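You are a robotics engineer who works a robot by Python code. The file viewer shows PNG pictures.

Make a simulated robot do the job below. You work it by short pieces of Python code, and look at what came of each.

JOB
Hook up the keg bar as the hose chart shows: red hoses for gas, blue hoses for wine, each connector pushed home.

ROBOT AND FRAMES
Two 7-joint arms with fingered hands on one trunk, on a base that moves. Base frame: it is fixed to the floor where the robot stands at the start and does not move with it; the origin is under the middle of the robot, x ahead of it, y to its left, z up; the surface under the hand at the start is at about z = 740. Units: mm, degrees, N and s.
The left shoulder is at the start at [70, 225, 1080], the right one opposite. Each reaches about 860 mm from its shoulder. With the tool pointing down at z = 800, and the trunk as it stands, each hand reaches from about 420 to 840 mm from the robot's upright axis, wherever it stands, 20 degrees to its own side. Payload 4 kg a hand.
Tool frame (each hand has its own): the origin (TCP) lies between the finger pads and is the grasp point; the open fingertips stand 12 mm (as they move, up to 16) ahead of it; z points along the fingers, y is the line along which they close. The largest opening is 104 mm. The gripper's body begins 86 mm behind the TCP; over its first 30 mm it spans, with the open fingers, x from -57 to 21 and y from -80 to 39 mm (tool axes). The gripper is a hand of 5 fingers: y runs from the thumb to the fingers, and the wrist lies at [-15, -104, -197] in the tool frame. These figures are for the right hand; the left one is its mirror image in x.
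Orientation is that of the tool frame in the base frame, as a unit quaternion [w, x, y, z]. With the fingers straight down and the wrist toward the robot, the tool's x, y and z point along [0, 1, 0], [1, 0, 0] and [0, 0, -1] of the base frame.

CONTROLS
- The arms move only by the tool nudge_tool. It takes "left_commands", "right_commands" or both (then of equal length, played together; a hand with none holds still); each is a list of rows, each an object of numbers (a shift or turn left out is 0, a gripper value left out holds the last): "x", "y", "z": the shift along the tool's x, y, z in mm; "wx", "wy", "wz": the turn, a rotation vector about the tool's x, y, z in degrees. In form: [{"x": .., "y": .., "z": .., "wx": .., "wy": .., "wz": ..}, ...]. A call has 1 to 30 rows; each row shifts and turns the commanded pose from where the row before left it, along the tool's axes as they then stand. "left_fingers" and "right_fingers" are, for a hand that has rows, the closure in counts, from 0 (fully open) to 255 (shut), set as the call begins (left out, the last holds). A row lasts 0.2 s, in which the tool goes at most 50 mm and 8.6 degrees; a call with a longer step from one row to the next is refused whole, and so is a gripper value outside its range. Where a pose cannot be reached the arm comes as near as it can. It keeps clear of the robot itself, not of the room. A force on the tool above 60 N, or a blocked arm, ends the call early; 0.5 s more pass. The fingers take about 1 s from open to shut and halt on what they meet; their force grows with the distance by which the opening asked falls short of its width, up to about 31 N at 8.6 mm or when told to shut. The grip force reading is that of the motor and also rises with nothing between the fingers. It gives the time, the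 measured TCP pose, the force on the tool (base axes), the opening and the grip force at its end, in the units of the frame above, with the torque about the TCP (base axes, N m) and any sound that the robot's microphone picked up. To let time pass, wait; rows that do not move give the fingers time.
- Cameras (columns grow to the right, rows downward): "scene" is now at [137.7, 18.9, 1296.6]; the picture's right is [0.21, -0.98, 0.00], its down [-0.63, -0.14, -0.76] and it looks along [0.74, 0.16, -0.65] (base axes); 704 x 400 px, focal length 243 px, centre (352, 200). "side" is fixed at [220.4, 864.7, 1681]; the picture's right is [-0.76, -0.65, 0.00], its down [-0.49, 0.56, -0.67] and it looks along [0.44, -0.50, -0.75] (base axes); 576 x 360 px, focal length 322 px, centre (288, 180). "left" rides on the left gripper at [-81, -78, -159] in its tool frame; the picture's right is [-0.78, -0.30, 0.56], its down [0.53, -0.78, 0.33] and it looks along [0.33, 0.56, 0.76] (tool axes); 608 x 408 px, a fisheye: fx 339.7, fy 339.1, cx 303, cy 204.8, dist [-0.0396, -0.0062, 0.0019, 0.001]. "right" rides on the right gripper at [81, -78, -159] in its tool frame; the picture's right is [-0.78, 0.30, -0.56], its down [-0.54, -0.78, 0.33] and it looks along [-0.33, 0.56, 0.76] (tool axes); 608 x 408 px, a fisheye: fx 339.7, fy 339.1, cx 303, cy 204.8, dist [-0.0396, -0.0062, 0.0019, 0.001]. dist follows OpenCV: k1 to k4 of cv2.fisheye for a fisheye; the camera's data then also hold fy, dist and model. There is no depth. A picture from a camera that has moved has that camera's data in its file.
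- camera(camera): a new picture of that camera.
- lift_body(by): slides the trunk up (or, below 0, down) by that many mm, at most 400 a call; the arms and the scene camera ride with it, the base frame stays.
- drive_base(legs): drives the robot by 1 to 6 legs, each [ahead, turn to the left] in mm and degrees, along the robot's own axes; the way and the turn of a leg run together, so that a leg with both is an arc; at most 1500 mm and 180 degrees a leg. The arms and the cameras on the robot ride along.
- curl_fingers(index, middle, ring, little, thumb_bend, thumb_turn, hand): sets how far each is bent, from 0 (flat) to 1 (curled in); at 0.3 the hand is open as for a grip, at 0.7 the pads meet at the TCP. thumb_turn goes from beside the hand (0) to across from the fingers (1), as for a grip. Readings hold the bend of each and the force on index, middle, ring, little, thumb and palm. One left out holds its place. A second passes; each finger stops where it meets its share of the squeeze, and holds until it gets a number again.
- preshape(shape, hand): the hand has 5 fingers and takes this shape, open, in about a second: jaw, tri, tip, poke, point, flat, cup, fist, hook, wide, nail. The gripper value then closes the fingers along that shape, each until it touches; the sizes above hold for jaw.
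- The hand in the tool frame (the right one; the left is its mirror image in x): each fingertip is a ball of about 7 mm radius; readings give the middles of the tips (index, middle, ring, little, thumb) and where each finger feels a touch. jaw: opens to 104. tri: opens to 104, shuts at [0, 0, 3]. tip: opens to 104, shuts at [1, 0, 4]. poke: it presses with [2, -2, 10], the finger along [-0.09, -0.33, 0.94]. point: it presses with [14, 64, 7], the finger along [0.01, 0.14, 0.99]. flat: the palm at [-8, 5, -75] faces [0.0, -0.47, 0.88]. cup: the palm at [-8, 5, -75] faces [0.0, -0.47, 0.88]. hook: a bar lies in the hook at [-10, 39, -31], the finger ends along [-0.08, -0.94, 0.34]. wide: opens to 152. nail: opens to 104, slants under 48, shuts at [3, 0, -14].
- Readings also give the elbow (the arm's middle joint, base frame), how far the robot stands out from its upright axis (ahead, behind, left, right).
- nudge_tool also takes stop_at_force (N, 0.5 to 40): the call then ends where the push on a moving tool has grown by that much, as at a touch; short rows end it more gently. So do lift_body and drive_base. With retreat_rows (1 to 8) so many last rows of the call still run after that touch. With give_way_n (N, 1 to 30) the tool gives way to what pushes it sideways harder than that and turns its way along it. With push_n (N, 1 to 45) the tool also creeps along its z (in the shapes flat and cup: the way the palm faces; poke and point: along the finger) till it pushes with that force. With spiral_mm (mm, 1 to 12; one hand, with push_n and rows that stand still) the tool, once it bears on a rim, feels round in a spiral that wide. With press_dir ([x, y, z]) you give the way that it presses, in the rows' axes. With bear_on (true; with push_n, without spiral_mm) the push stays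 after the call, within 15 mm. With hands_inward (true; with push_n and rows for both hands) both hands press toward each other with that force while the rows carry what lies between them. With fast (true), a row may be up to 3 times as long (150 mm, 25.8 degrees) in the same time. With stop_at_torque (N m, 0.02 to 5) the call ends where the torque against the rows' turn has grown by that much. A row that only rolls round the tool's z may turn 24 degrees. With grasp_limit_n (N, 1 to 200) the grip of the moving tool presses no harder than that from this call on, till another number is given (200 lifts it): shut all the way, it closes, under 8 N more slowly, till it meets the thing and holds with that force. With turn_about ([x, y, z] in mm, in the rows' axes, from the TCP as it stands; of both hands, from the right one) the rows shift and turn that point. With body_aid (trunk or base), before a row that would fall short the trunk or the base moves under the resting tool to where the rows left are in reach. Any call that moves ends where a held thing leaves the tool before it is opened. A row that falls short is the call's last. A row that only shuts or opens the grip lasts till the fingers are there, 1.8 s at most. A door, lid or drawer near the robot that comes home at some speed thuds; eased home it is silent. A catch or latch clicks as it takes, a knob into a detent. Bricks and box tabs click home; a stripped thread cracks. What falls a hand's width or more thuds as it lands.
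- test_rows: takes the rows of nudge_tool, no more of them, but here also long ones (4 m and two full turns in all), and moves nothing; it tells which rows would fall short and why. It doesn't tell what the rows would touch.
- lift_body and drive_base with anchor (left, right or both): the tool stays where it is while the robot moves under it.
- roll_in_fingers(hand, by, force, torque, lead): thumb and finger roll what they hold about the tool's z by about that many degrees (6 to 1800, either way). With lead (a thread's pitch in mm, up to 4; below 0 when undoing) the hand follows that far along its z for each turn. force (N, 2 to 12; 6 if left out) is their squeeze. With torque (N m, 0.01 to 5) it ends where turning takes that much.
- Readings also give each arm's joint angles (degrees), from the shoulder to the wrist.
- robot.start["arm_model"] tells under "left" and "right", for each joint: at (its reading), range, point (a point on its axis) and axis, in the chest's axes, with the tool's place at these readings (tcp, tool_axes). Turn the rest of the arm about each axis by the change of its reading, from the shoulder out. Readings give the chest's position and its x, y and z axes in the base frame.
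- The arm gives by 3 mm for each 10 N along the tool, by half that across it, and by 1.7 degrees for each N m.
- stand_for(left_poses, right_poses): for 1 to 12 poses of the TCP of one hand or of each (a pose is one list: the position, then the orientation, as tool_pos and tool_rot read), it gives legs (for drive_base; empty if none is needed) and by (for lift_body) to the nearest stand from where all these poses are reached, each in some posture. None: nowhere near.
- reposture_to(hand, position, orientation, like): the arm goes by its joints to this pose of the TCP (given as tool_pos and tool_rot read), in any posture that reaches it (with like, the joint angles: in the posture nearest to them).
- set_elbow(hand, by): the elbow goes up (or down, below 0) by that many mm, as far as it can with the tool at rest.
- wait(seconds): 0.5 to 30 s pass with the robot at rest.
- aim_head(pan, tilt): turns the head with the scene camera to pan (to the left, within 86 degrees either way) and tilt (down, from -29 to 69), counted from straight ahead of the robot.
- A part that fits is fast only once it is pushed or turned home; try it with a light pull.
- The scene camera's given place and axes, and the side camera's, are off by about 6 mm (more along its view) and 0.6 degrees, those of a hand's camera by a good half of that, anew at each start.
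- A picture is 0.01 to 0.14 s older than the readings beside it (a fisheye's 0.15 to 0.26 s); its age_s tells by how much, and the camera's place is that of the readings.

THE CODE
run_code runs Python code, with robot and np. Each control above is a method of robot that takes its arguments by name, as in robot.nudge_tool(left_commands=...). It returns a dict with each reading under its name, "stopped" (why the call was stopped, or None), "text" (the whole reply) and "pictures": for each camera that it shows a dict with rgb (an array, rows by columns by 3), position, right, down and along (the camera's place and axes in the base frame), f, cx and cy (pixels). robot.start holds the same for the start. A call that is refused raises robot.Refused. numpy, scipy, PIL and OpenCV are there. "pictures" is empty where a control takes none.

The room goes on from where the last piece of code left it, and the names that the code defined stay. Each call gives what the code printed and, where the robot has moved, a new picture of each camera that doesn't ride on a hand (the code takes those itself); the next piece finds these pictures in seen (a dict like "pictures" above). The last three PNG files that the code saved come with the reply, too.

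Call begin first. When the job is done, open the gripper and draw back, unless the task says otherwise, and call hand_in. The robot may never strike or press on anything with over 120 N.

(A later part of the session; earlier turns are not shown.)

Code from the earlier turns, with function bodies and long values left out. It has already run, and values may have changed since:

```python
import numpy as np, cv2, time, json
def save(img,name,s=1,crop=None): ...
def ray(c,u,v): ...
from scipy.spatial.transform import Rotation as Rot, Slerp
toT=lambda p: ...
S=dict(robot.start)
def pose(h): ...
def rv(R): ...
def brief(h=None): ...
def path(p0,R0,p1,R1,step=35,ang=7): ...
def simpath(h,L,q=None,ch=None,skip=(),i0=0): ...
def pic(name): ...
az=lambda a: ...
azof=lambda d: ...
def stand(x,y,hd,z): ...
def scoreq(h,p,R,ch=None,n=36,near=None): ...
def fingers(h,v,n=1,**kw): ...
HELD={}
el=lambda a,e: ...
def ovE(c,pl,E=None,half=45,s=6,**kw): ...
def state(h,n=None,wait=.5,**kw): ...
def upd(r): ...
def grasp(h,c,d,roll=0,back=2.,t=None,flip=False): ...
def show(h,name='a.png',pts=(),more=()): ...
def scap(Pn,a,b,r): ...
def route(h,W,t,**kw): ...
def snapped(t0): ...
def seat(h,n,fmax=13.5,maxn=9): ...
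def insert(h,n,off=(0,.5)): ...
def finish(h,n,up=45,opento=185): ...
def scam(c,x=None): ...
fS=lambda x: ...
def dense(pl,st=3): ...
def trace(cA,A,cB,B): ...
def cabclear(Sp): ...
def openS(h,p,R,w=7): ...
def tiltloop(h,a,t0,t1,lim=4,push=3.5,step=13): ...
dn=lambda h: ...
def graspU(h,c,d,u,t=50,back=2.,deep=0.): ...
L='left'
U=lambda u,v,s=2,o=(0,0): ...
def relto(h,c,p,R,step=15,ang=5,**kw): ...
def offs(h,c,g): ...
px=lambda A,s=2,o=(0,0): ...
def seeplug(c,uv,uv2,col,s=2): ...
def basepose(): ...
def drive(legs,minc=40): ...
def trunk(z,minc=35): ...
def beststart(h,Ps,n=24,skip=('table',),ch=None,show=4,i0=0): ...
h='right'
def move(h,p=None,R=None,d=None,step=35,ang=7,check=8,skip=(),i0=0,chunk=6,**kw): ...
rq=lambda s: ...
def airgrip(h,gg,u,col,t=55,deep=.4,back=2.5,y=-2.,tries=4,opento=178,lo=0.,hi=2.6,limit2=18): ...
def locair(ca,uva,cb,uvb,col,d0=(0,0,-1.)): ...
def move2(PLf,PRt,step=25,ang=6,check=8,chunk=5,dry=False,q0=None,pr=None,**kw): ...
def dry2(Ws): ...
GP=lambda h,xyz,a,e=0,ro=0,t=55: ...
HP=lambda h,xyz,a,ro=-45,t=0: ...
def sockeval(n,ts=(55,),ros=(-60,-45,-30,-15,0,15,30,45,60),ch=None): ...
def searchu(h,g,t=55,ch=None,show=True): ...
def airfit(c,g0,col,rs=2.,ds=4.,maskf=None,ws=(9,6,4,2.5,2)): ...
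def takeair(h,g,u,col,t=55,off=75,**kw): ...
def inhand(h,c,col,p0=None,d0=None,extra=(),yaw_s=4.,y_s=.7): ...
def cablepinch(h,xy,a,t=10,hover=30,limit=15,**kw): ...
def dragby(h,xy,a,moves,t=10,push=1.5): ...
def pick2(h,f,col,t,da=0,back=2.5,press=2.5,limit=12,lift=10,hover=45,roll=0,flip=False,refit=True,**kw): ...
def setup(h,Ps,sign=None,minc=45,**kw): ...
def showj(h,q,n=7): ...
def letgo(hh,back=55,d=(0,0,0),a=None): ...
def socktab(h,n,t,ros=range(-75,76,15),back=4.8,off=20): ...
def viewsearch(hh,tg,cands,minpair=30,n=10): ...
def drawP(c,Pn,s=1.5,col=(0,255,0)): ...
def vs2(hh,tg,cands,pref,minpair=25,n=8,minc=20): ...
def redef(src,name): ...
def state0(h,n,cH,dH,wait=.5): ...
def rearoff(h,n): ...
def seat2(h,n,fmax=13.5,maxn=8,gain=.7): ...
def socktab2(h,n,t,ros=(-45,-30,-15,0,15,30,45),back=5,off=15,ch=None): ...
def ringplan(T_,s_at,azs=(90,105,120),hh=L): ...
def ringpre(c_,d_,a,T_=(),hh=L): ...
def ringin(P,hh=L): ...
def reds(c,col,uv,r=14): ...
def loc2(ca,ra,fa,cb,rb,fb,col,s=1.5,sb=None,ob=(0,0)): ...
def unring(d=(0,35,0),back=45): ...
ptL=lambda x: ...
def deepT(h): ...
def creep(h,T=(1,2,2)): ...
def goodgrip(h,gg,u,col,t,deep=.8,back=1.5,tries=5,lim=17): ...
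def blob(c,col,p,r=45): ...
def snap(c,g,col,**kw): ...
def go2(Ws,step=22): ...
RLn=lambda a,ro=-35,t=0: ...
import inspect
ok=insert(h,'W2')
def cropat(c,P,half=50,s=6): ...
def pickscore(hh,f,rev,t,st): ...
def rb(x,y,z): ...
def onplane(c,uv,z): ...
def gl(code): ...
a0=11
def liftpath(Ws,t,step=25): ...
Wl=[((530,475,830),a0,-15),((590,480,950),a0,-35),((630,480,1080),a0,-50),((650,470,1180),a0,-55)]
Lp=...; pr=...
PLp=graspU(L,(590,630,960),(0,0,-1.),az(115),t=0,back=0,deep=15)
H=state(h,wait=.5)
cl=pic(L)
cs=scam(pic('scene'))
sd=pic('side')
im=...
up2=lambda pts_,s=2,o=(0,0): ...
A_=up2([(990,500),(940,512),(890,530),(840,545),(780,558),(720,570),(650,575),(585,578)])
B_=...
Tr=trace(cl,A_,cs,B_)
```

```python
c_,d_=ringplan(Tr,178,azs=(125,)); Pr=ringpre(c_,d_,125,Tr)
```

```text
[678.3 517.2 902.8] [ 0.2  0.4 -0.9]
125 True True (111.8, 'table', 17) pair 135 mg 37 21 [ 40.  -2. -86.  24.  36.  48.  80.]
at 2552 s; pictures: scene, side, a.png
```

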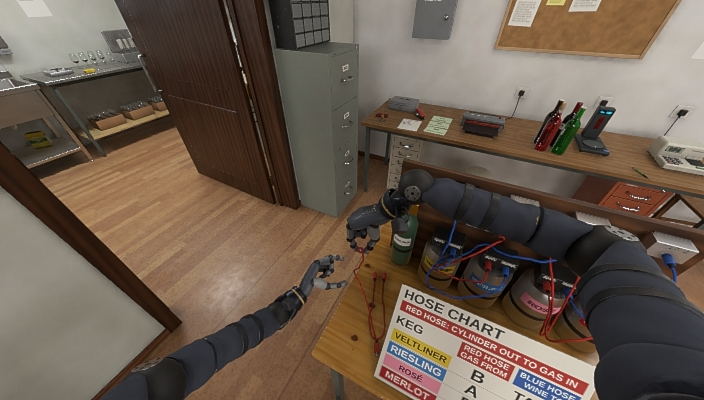

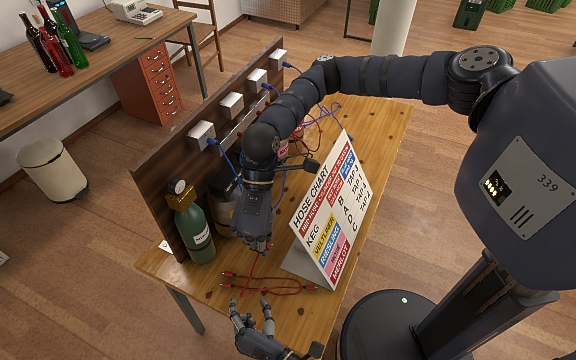

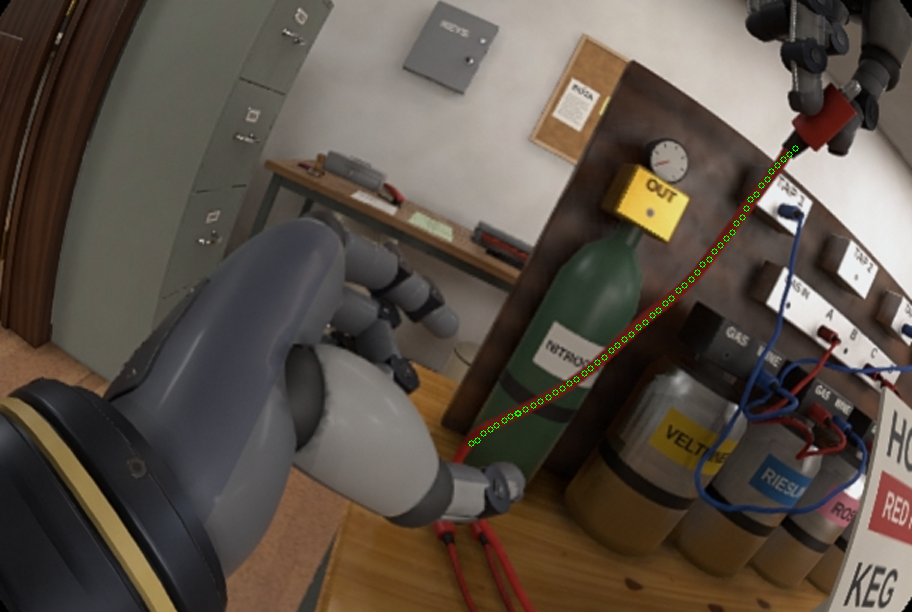

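```python
ringin(Pr); H=state(h,wait=0); print(deepT(h))
```

```text
ring gap 0.0
relocate: too few 0
inhand n 36 rms 0.36 b 0.40 t 51.4 yaw 2.0 ahead -2.1 deep -1.6 az 14.3 el -56.0 gap 11.8
-1.190050162987028
at 2559 s; pictures: scene, side, b.png
```

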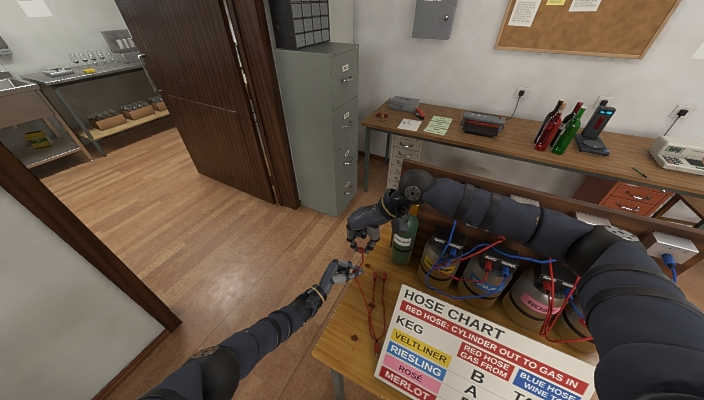

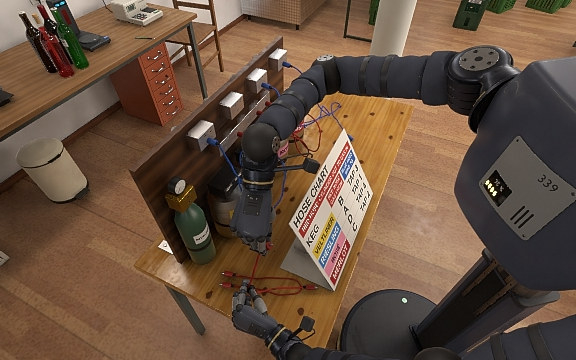

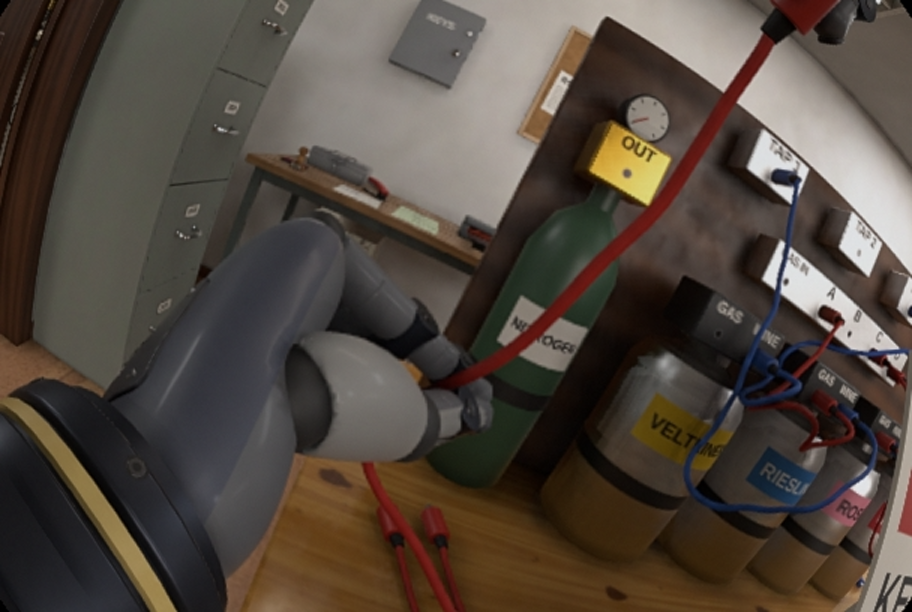

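```python
print(pose(L)[0],pose(h)[0])
Rr=lambda xyz,a=11,e=-50:grasp(h,xyz,el(a,e),0,t=45,back=0)
RL0=pose(L)[1]; RL1=HP(L,(0,0,0),30,-30,-8)[1]
mid=lambda R0,R1,f:R0@Rot.from_rotvec(rv(R0.T@R1)*f).as_matrix()
print(np.degrees(np.linalg.norm(rv(RL0.T@RL1))))
Ws=[((np.array([670,540,1000.]),mid(RL0,RL1,.33)),Rr((625,460,1130))),((np.array([660,560,1100.]),mid(RL0,RL1,.66)),Rr((620,440,1170))),((np.array([650,545,1200.]),RL1),Rr((620,430,1180)))]
dry2(Ws)
```

```text
[684.5 506.9 897.6] [ 628.7  480.1 1081.7]
83.14917848170131
True (123.9, 'chart', 10, 'right') pair 121 {'left': 27, 'right': 37} {'left': [58, 15, -97, 51, 25, 43, 82], 'right': [71, 51, -69, 107, 91, -64, -10]} dist 162
True (156.8, 'chart', 10, 'right') pair 96 {'left': 39, 'right': 33} {'left': [79, 18, -108, 57, 12, 51, 90], 'right': [74, 54, -66, 111, 95, -67, -8]} dist 146
True (184.0, 'chart', 10, 'right') pair 49 {'left': 33, 'right': 32} {'left': [98, 14, -114, 58, 1, 61, 93], 'right': [75, 55, -65, 112, 97, -68, -8]} dist 120
at 2559 s; pictures: none, as the robot has not moved
```

```python
for a_,b_ in Ws:
    move2(a_,b_,step=22)
upd(robot.wait(seconds=1)); save(pic(L),'b.png',1.5); H=state(h,wait=0); print(deepT(h))
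```

```text
L [ 672.  541. 1000.] [58, 15, -97, 51, 26, 43, 82] 0.0 R [ 627.  460. 1135.] [70, 50, -68, 107, 92, -64, -11] 11.3
L [ 661.  559. 1101.] [80, 18, -110, 57, 14, 51, 89] 0.0 R [ 620.  440. 1173.] [75, 54, -67, 111, 95, -67, -8] 11.2
L [ 649.  547. 1199.] [98, 14, -115, 58, 1, 61, 93] 0.0 R [ 620.  430. 1185.] [76, 56, -66, 112, 97, -68, -8] 9.5
relocate: too few 0
inhand n 36 rms 0.75 b -0.01 t 30.4 yaw -10.4 ahead -7.3 deep 1.9 az -1.8 el -34.9 gap 11.5
1.5119875032950971
at 2569 s; pictures: scene, side, b.png
```

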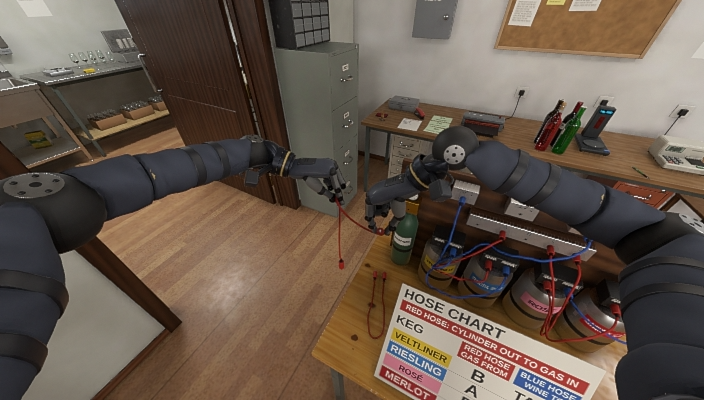

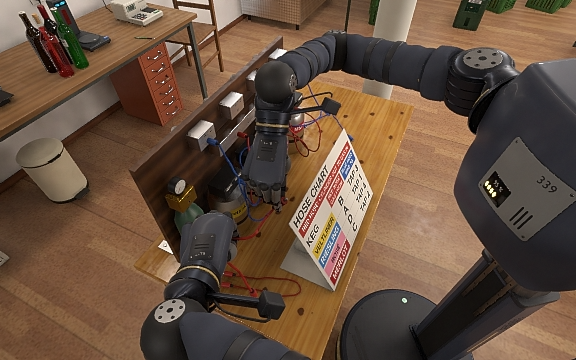

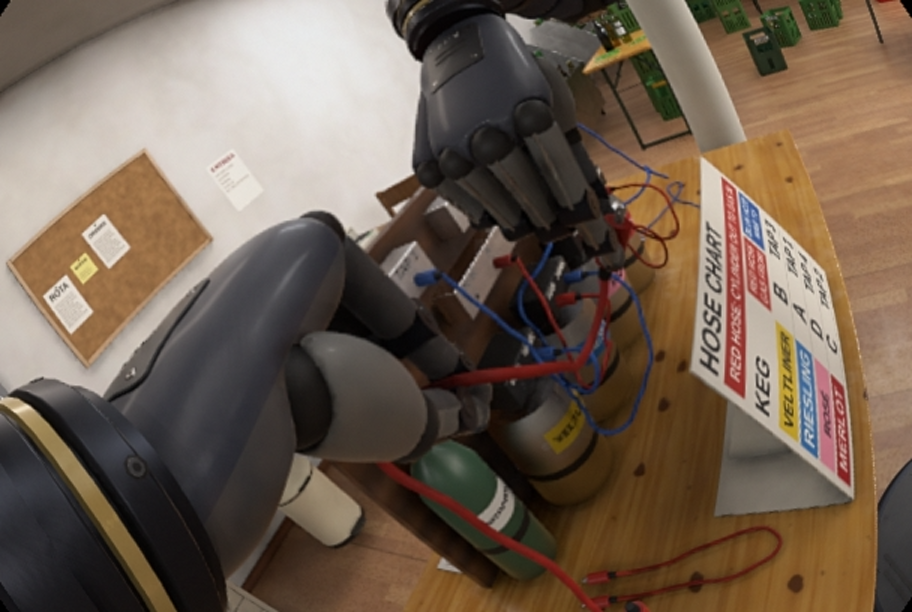

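```python
Ws=[((np.array([660,470,1270.]),RL1),Rr((615,375,1170),e=-35))]
dry2(Ws)
for a_,b_ in Ws: move2(a_,b_,step=20)
upd(robot.wait(seconds=1)); save(pic(L),'b.png',1.5)
```

```text
True (177.3, 'chart', 10, 'right') pair 46 {'left': 33, 'right': 14} {'left': [107, 10, -113, 66, 3, 53, 101], 'right': [74, 69, -66, 130, 84, -63, -6]} dist 143
L [ 658.  469. 1269.] [107, 10, -114, 66, 4, 53, 100] 0.0 R [ 615.  374. 1172.] [73, 69, -66, 130, 84, -62, -6] 11.1
at 2576 s; pictures: scene, side, b.png
```

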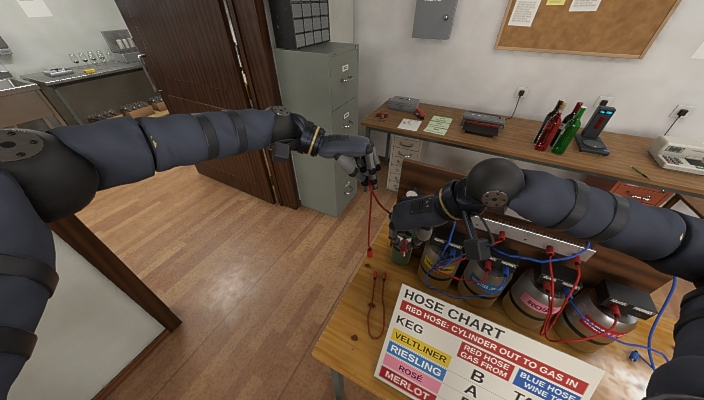

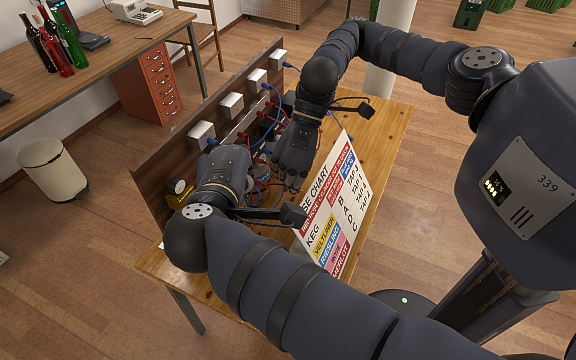

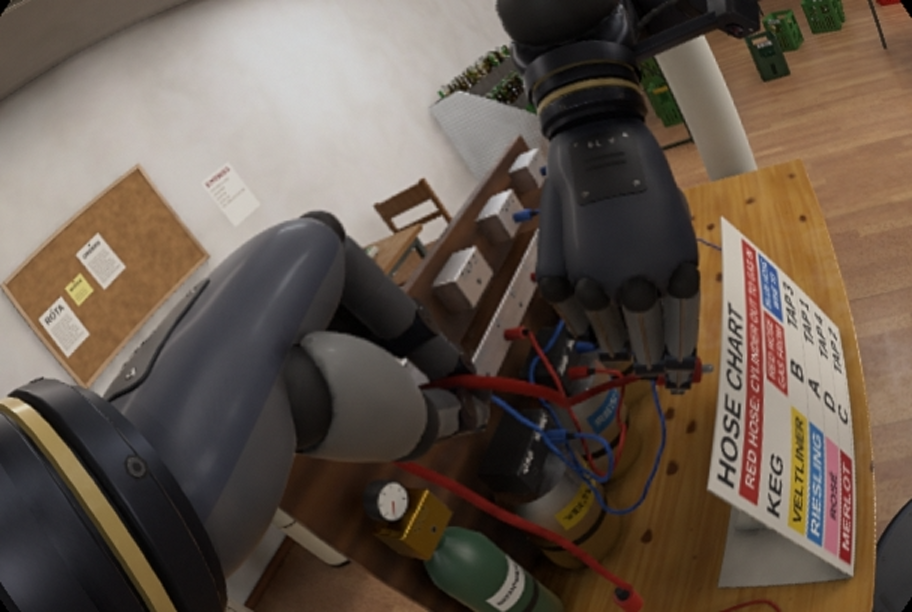

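```python
fingers(h,150,5); upd(robot.wait(seconds=1)); HELD.pop(h,None)
p_,R_=pose(h); r=move(h,p_+[30,-50,25],R_,step=20,stop_at_force=3); upd(robot.wait(seconds=1))
save(np.hstack([pic(L)['rgb'],pic(h)['rgb']]),'b.png')
```

```text
at 2587 s; pictures: scene, side, b.png
```

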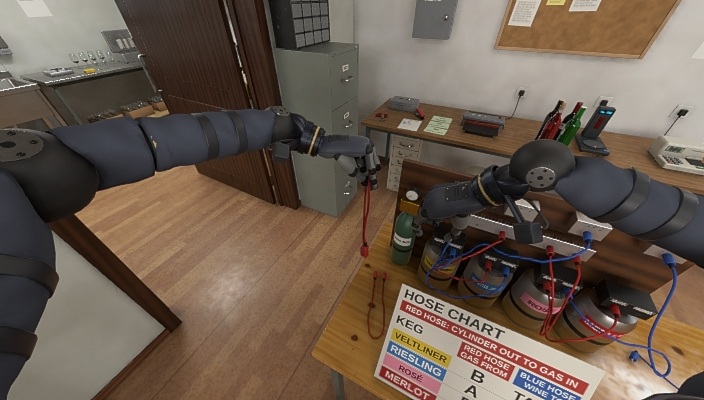

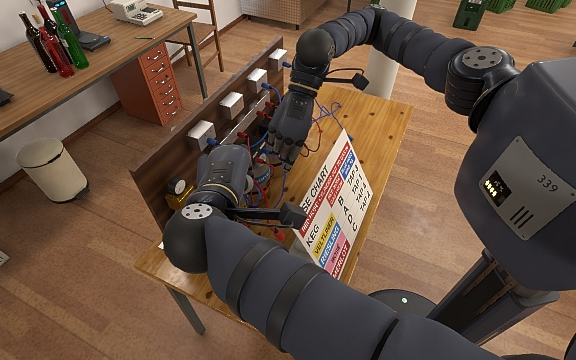

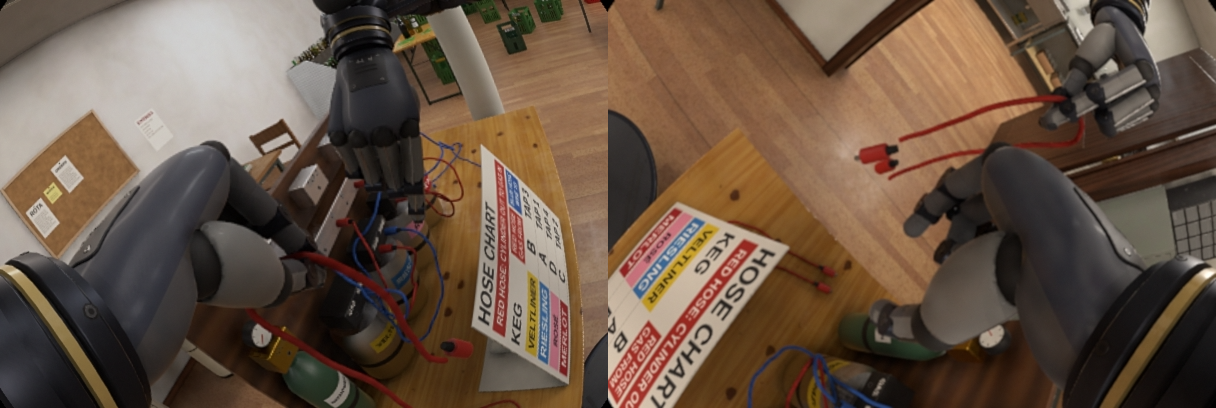

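```python
trunk(1445)
for hd in (0,12,24):
    ch=stand(153,257,hd,1445); print('hd',hd)
    socktab2(h,'B',50,ros=(15,30),ch=ch); socktab2(h,'G1',40,ros=(-15,0,15),ch=ch)
    print('  left',[round(scoreq(L,*HP(L,xyz,35,-35),ch=ch,n=14)[0]) for xyz in [(750,200,1200),(780,180,1130),(750,390,1060),(720,300,1400)]])
```

```text
chest 1442.0 None
hd 0
B 50 15 (11.7, 'plugs', 3) cab b1 4 11 score 45
B 50 30 (8.3, 'plugs', 3) cab b1 7 3 score 45
G1 40 -15 (-11.5, 'chart', 18) cab b2 0 10 score 30
G1 40 0 (8.3, 'chart', 18) cab b2 -3 10 score 28
G1 40 15 (18.0, 'plugs', 10) cab b2 -2 10 score 23
  left [45, 45, 45, 34]
hd 12
B 50 15 (11.7, 'plugs', 3) cab b1 4 11 score 45
B 50 30 (8.3, 'plugs', 3) cab b1 7 3 score 45
G1 40 -15 (-11.5, 'chart', 18) cab b2 0 10 score 44
G1 40 0 (8.3, 'chart', 18) cab b2 -3 10 score 45
G1 40 15 (18.0, 'plugs', 10) cab b2 -2 10 score 43
  left [37, 28, 45, 45]
hd 24
B 50 15 (11.7, 'plugs', 3) cab b1 4 11 score 45
B 50 30 (8.3, 'plugs', 3) cab b1 7 3 score 45
G1 40 -15 (-11.5, 'chart', 18) cab b2 0 10 score 45
G1 40 0 (8.3, 'chart', 18) cab b2 -3 10 score 45
G1 40 15 (18.0, 'plugs', 10) cab b2 -2 10 score 45
  left [19, 9, 32, 37]
at 2591 s; pictures: scene, side
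```

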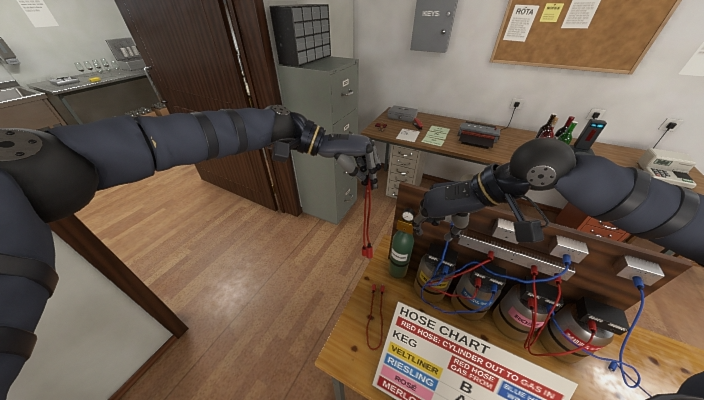

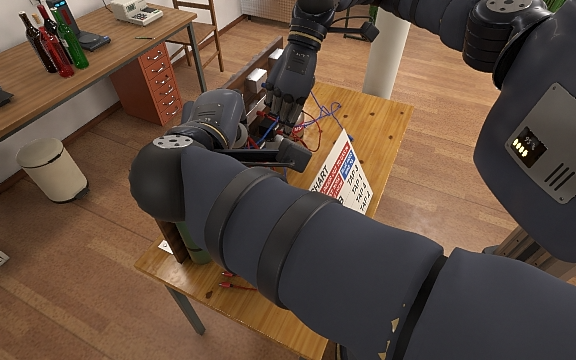

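```python
p_,R_=pose(h); move(h,p_+[20,-60,0],R_,step=25)
drive([(0,7-basepose()[2])]); brief(L); brief(h)
Pq=HP(L,(700,250,1400),30,-30,-8); print(simpath(L,path(*pose(L),*Pq)))
```

```text
sweep (258.9, 'plugs', 0, 'right') to 154 257 7
base [ 153.7  257.     6.6 1441.6] None
left p [ 696.5  179.6 1365.5] F [-0.  -0.4 -0.6] gap 0.0 ff [0.0, 0.0, 0.1, 0.0, 0.0, 0.0] q [107, 10, -114, 66, 4, 53, 101] el [ 505.  563. 1531.]
right p [ 597.3    2.4 1293.4] F [-0.5  0.2  0.7] gap 42.3 ff [0.1, 0.1, 0.0, 0.0, 0.0, 0.0] q [72, 90, -62, 127, 105, -61, -32] el [ 308. -284. 1446.]
{'ok': True, 'clear': (291.9, 'taps', 1), 'self': 157, 'pair': 160, 'margin': 25, 'q': array([ 123.2,   27. , -122.5,   96.8,    6.7,   16.5,  113.6])}
at 2598 s; pictures: scene, side
```

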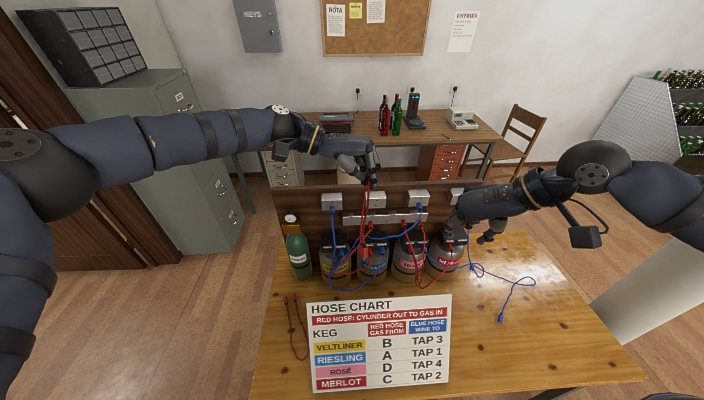

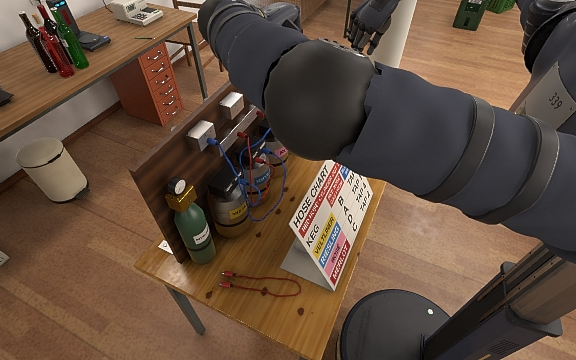

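```python
move(L,*HP(L,(720,200,1410),10,-30,-8),step=15,ang=3)
Pv=graspU(h,(720,200,1180),(0,0,-1.),az(-55),t=50); Pv=(Pv[0]+az(-55)*130,Pv[1]); s=simpath(h,path(*pose(h),*Pv)); print(s)
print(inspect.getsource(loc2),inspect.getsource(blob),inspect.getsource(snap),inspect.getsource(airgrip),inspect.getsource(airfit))
```

```text
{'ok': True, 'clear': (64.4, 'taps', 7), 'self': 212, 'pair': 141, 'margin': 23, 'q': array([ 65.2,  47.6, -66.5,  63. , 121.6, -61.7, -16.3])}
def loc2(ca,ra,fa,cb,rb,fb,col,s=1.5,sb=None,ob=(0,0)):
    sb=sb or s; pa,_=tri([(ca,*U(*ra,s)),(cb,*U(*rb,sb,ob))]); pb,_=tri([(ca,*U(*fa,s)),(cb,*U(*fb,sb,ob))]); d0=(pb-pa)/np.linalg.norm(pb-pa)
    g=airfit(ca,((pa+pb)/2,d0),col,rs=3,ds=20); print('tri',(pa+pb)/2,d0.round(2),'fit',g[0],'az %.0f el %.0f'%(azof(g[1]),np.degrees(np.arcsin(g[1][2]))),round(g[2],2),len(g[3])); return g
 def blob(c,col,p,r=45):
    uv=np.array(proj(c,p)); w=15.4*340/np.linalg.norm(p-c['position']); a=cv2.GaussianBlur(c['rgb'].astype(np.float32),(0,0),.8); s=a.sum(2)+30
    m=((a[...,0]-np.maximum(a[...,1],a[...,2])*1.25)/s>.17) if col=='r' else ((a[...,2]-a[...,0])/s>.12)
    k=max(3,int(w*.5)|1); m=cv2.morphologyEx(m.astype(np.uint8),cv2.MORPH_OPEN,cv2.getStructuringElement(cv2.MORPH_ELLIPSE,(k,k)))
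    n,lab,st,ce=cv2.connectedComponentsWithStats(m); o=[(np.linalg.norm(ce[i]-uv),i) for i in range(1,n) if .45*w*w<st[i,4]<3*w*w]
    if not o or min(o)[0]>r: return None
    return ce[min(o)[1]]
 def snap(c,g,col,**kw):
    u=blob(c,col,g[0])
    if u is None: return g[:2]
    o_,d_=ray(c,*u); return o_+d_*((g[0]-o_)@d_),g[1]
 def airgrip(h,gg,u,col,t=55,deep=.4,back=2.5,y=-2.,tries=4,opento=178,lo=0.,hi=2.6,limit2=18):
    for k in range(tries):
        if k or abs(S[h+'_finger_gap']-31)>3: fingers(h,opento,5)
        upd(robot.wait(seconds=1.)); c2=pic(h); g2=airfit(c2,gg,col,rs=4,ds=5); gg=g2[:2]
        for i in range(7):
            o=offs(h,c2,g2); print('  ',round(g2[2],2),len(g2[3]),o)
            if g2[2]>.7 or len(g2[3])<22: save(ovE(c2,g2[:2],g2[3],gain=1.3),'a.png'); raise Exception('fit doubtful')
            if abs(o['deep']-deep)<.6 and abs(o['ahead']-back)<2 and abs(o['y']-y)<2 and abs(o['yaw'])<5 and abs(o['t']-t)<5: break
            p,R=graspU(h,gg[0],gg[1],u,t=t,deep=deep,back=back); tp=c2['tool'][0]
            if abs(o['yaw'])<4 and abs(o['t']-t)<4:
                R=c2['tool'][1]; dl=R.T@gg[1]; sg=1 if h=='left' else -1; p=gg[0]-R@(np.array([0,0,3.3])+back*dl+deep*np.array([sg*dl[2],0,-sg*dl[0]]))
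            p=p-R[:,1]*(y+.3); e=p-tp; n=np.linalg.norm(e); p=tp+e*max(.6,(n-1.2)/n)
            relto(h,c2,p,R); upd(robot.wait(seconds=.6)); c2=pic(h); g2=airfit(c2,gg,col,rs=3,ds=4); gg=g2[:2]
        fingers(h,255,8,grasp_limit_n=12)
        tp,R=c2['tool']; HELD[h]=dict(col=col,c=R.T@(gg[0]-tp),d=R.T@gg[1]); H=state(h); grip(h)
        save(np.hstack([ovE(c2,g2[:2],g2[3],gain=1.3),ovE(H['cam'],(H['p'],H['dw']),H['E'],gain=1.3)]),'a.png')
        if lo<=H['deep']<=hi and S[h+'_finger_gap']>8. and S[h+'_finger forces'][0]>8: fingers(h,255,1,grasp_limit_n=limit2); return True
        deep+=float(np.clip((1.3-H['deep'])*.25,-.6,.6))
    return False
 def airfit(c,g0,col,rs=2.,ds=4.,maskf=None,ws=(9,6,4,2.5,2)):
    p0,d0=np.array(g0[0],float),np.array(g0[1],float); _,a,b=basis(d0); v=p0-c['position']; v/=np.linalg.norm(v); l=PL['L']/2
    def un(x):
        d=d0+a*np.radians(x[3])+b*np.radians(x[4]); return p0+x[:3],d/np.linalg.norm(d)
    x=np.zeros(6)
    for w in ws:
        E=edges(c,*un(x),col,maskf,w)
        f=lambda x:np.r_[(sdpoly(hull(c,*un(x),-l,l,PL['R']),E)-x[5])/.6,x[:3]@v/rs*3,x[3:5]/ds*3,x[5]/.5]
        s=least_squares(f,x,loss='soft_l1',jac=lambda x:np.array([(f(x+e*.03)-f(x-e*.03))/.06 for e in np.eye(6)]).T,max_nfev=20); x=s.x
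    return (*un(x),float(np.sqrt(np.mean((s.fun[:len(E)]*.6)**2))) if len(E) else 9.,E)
at 2603 s; pictures: scene, side
```

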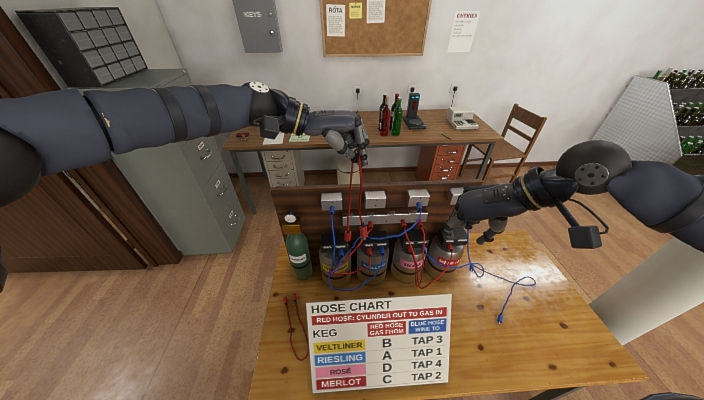

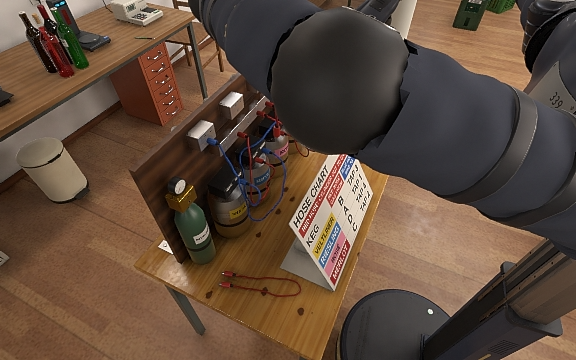

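```python
move(h,*Pv); upd(robot.wait(seconds=12)); cl=pic(L); cr=pic(h); cs=scam(pic('scene'))
save(np.hstack([drawP(cl,[]),drawP(cr,[])]),'a.png')
```

```text
at 2621 s; pictures: scene, side, a.png
```

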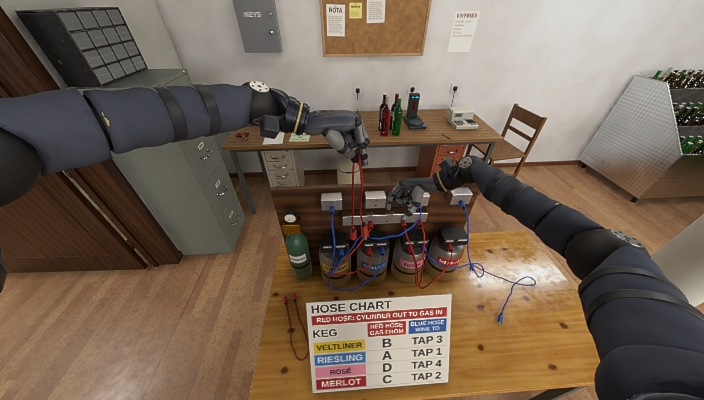

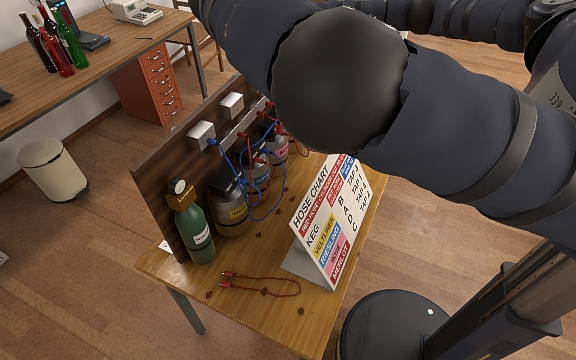

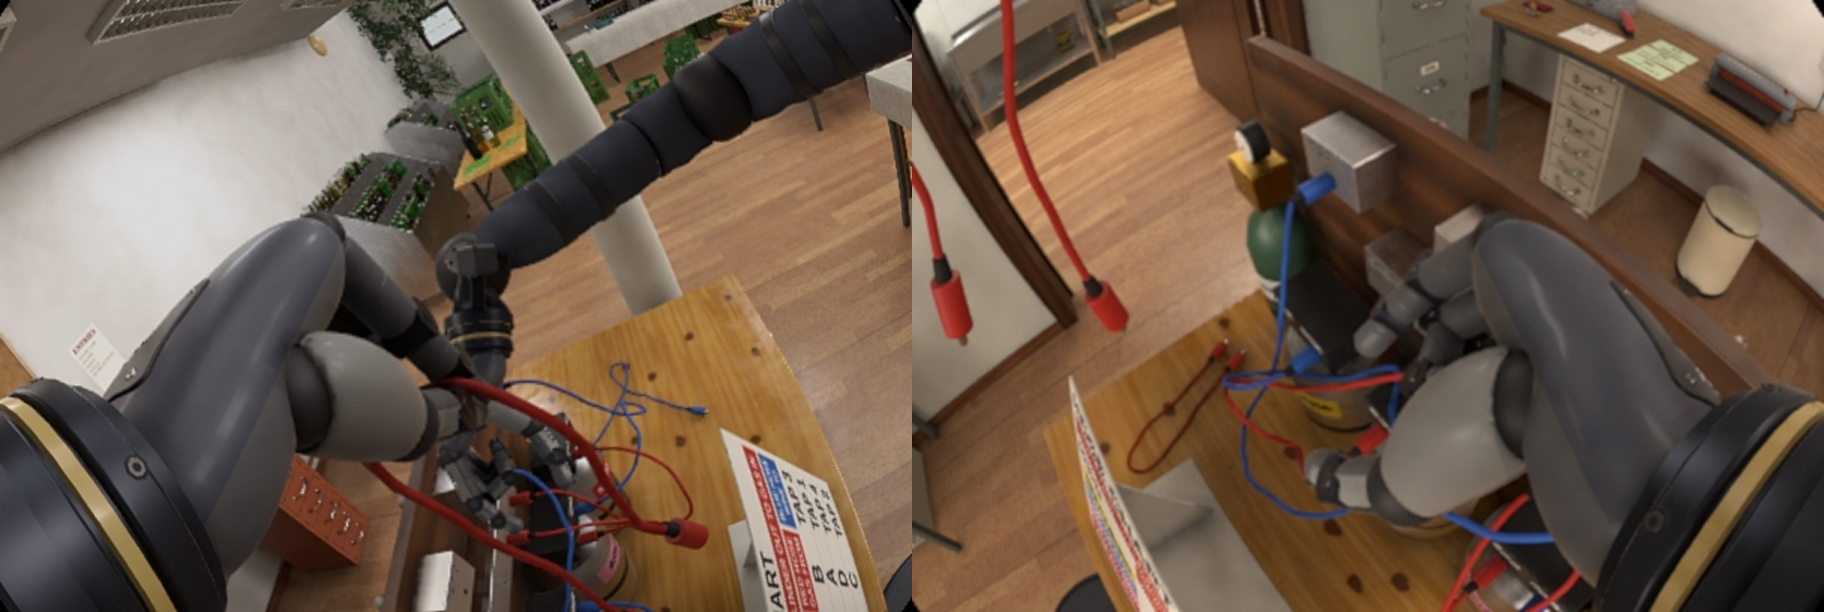

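```python
o_,d_=ray(cr,193/1.5,305/1.5); o2,d2=ray(cr,38/1.5,305/1.5)
line=[o_+d_*s_ for s_ in range(150,330,20)]; line2=[o2+d2*s_ for s_ in range(150,330,20)]
im=drawP(cs,line+line2,s=6)[6*195:6*275,6*320:6*400]; save(cv2.resize(im,None,fx=2,fy=2),'a.png'); print(np.round(line)); print(np.round(line2))
```

```text
[[ 741.  121. 1264.]
 [ 739.  136. 1251.]
 [ 736.  151. 1238.]
 [ 734.  166. 1224.]
 [ 732.  181. 1211.]
 [ 730.  196. 1198.]
 [ 727.  211. 1185.]
 [ 725.  226. 1172.]
 [ 723.  241. 1159.]]
[[ 702.  128. 1291.]
 [ 694.  144. 1281.]
 [ 687.  160. 1272.]
 [ 679.  176. 1263.]
 [ 672.  192. 1253.]
 [ 664.  208. 1244.]
 [ 657.  224. 1234.]
 [ 649.  240. 1225.]
 [ 642.  256. 1216.]]
at 2621 s; pictures: a.png
```

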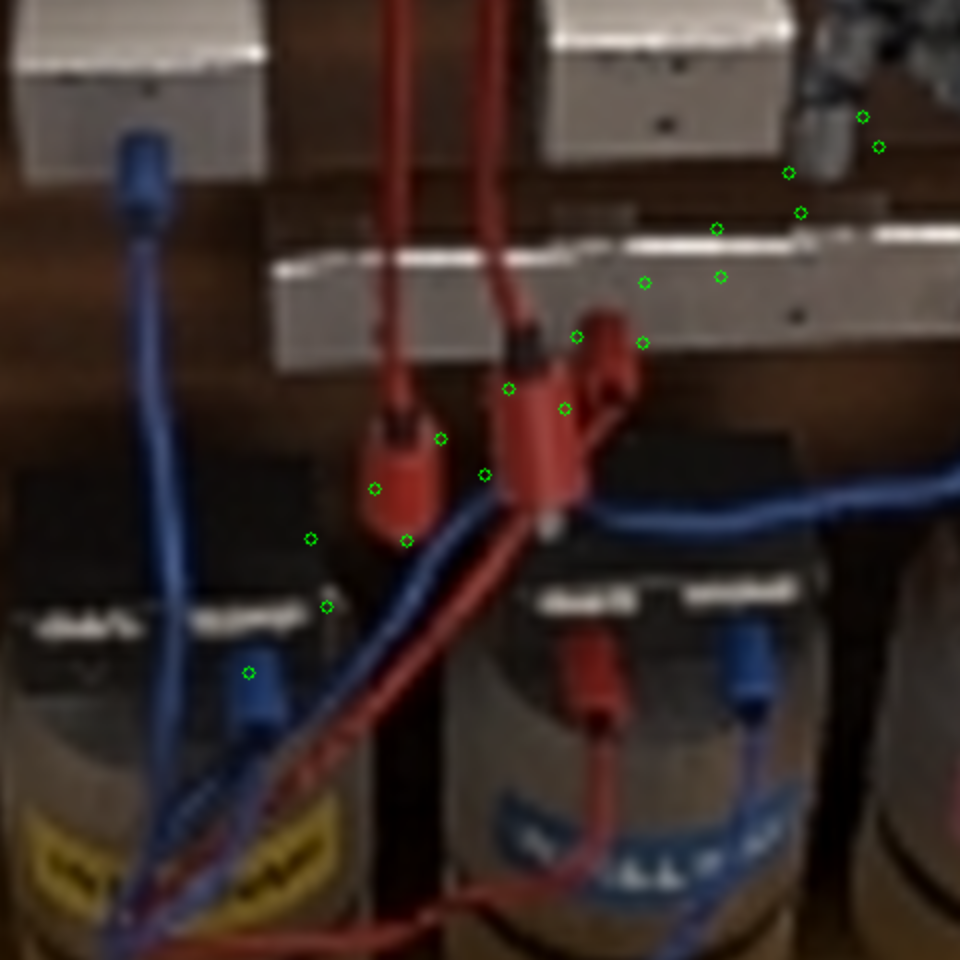

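```python
g0=(np.array([726,220,1177.]),el(10,-65)); g=airfit(cr,g0,'r',rs=4,ds=25); print(g[0],azof(g[1]),np.degrees(np.arcsin(g[1][2])),g[2],len(g[3]))
save(np.hstack([ovE(cr,g[:2],g[3],half=50,s=5)]),'a.png')
o=searchu(h,g,50)
```

```text
[ 726.1  219.7 1176.8] 103.05365185634291 -88.14053069709121 0.1554516812645514 53
40 u az -60 el -2 pair,clear,score,cab (53, 121, 45, 109, [70, 50, -83, 92, 110, -35, 13])
40 u az -45 el -2 pair,clear,score,cab (52, 112, 45, 106, [55, 39, -54, 79, 105, -62, -4])
40 u az -75 el -2 pair,clear,score,cab (57, 130, 42, 112, [49, 49, -57, 102, 72, -42, 48])
38 u az -30 el -1 pair,clear,score,cab (53, 104, 38, 94, [60, 31, -54, 65, 111, -77, -20])
32 u az -90 el -2 pair,clear,score,cab (58, 135, 33, 116, [51, 51, -63, 111, 45, -44, 83])
30 u az -15 el -1 pair,clear,score,cab (56, 102, 31, 82, [73, 25, -76, 48, 129, -84, -39])
at 2621 s; pictures: a.png
```

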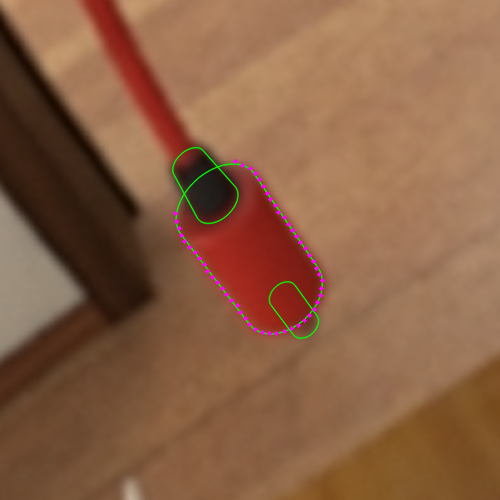

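```python
near=np.array([[669,197,z] for z in np.arange(1230,1400,10.)])
for a in (-30,-45,-60):
    P=graspU(h,g[0],g[1],az(a),t=50); A_=openS(h,*P,w=8); print(a,round((np.linalg.norm(A_[:,None,:3]-near[None],axis=2)-A_[:,None,3]).min()))
ok=takeair(h,g,az(-42),'r',50,deep=.7,back=3); print(ok)
```

```text
-30 54
-45 45
-60 33
near [ 725.3  218.  1175.7] [-0. -0. -1.] 0.17 63
tri [ 726.   219.5 1175.4] [1.3, 1.3] shift [ 0.7  1.5 -0.4]
   0.26 58 {'t': 50.1, 'yaw': 1.1, 'ahead': 3.4, 'deep': 0.5, 'y': -1.0}
relocate: too few 0
inhand n 31 rms 0.42 b 0.19 t 56.9 yaw -0.8 ahead 1.9 deep -0.2 az 150.0 el -82.8 gap 9.9
right t 2631.1 gap 9.9 [11.9, 0.1, 0.0, 0.0, 12.0, 0.0] tips [[1.5, 11.9, 4.0], [-8.9, -2.1, -57.8], [-0.7, -12.4, 3.3]] touch [[1.1, 8.1, 3.9], None, None, None, [0.2, -6.9, 3.0]]
   creep [(-2.02, np.float64(0.0), np.float64(1.2), 8.9, 17.0, 32), (-1.95, np.float64(0.1), np.float64(1.0), 8.9, 17.1, 32), (-2.17, np.float64(-0.1), np.float64(1.8), 8.4, 16.4, 31)]
   d0 -0.55 drift -0.15
   0.32 54 {'t': 52.5, 'yaw': 3.7, 'ahead': 2.1, 'deep': -0.3, 'y': -0.4}
   0.25 55 {'t': 52.6, 'yaw': 3.7, 'ahead': 2.5, 'deep': 0.2, 'y': -1.4}
   0.26 56 {'t': 52.9, 'yaw': 4.1, 'ahead': 1.8, 'deep': 1.5, 'y': -1.7}
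relocate: too few 0
inhand n 27 rms 0.30 b 0.26 t 52.6 yaw 1.0 ahead 2.6 deep 1.9 az 133.4 el -87.2 gap 9.4
right t 2646.9 gap 9.4 [11.6, 0.0, 0.0, 0.1, 11.6, 0.0] tips [[0.9, 10.8, 3.7], [-7.3, -2.1, -58.9], [-0.7, -13.0, 3.3]] touch [[1.0, 5.9, 3.8], None, None, None, [1.4, -9.3, 2.8]]
   creep [(1.8, np.float64(2.5), np.float64(3.1), 0.2, 0.1, 0), (1.8, np.float64(2.3), np.float64(3.0), 0.2, 0.0, 0), (1.8, np.float64(2.3), np.float64(3.0), 0.2, 0.0, 0)]
   d0 1.80 drift 0.00
   0.36 57 {'t': 51.9, 'yaw': 2.4, 'ahead': 4.7, 'deep': 8.7, 'y': -2.4}
   0.56 8 {'t': 49.5, 'yaw': 4.2, 'ahead': 8.9, 'deep': 6.6, 'y': -12.7}
Traceback (most recent call last):
  File "code405", line 4, in <module>
    ok=takeair(h,g,az(-42),'r',50,deep=.7,back=3); print(ok)
  File "code179", line 7, in airgrip
    if g2[2]>.7 or len(g2[3])<22: save(ovE(c2,g2[:2],g2[3],gain=1.3),'a.png'); raise Exception('fit doubtful')
                                                                               ^^^^^^^^^^^^^^^^^^^^^^^^^^^^^^^
Exception: fit doubtful
at 2661 s; pictures: scene, side, a.png
```

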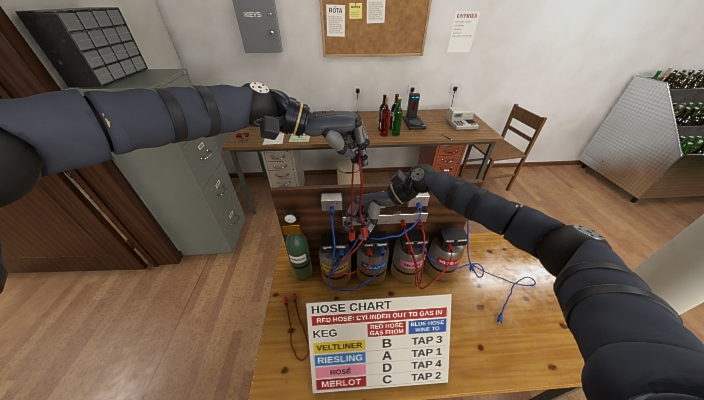

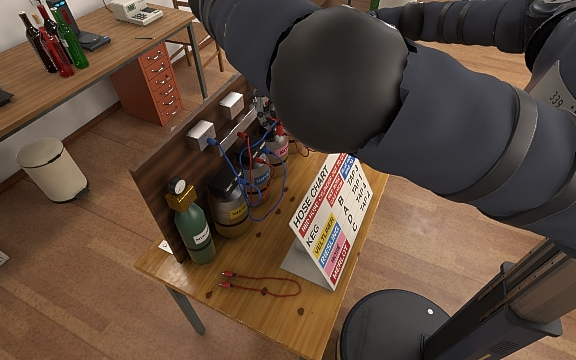

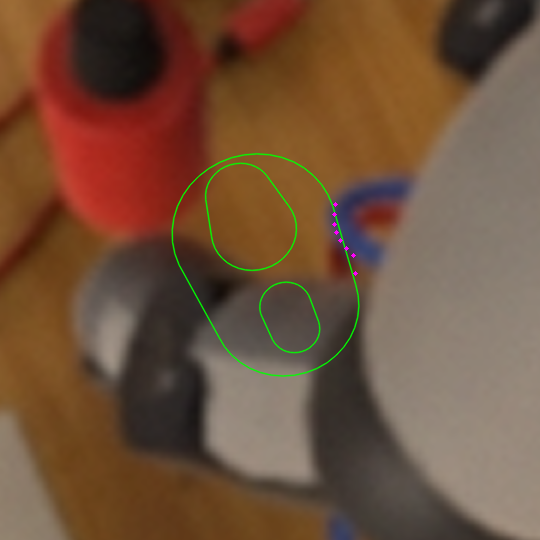

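```python
src=inspect.getsource(airgrip).replace("abs(o['deep']-deep)<.6","abs(o['deep']-deep)<.4").replace("for i in range(7)","for i in range(10)"); redef(src,'airgrip')
upd(robot.wait(seconds=10)); c2=pic(h); g2=airfit(c2,snap(c2,g,'r'),'r',rs=3,ds=8); print(g2[0],g2[1],g2[2],len(g2[3]),offs(h,c2,g2)); save(ovE(c2,g2[:2],g2[3]),'a.png')
```

```text
[ 726.1  219.8 1176.9] [-0.   0.1 -1. ] 0.25129369364118104 54 {'t': 54.2, 'yaw': 1.5, 'ahead': 1.9, 'deep': -4.6, 'y': -1.3}
at 2674 s; pictures: scene, side, a.png
```

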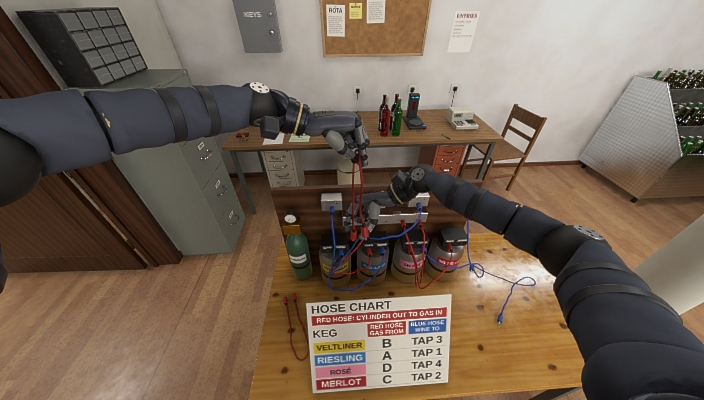

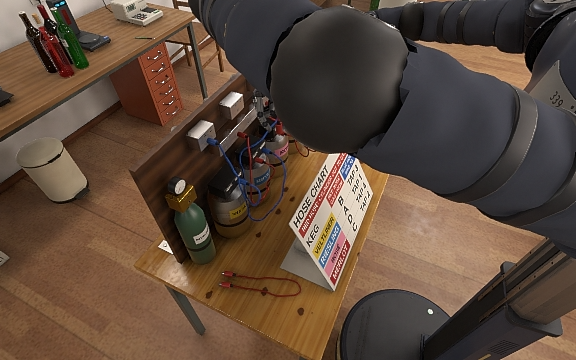

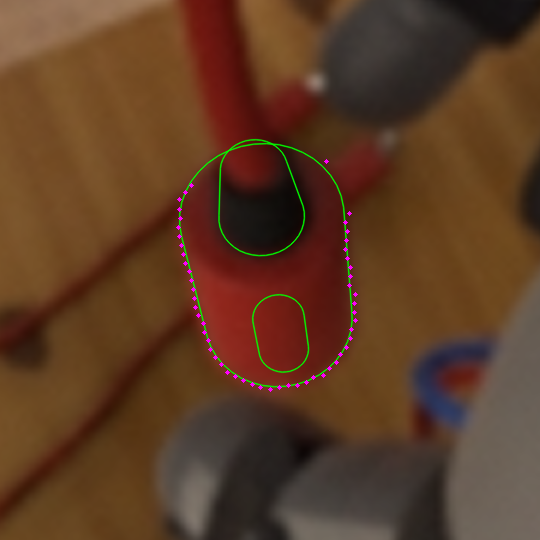

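```python
ok=goodgrip(h,g2[:2],az(-42),'r',50,deep=.8,back=3.5,tries=1); print(ok)
```

```text
0.3 54 {'t': 54.2, 'yaw': 1.3, 'ahead': 1.8, 'deep': -4.6, 'y': -1.4}
   0.37 57 {'t': 50.7, 'yaw': 1.2, 'ahead': 3.3, 'deep': -0.3, 'y': -2.0}
   0.25 57 {'t': 50.1, 'yaw': 0.9, 'ahead': 2.9, 'deep': 0.3, 'y': -1.7}
   0.36 56 {'t': 50.4, 'yaw': 1.2, 'ahead': 2.9, 'deep': 0.2, 'y': -1.6}
   0.32 58 {'t': 50.2, 'yaw': 1.0, 'ahead': 3.3, 'deep': 1.1, 'y': -1.6}
relocate: too few 0
inhand n 32 rms 0.52 b 0.22 t 49.5 yaw -0.7 ahead 3.3 deep 1.5 az 143.1 el -86.2 gap 12.0
right t 2682.1 gap 12.0 [10.4, 0.0, 0.1, 0.0, 10.5, 0.1] tips [[1.4, 11.7, 3.8], [-8.8, -2.1, -59.5], [-0.2, -14.6, 3.1]] touch [[1.1, 7.2, 2.4], None, None, None, [1.2, -9.3, 3.5]]
   creep [(1.34, np.float64(2.0), np.float64(2.7), 10.5, 15.9, 31), (1.51, np.float64(2.0), np.float64(3.6), 10.2, 16.1, 28), (1.33, np.float64(1.9), np.float64(3.9), 10.1, 16.2, 27)]
   d0 1.08 drift -0.01
True
at 2688 s; pictures: scene, side, a.png
```

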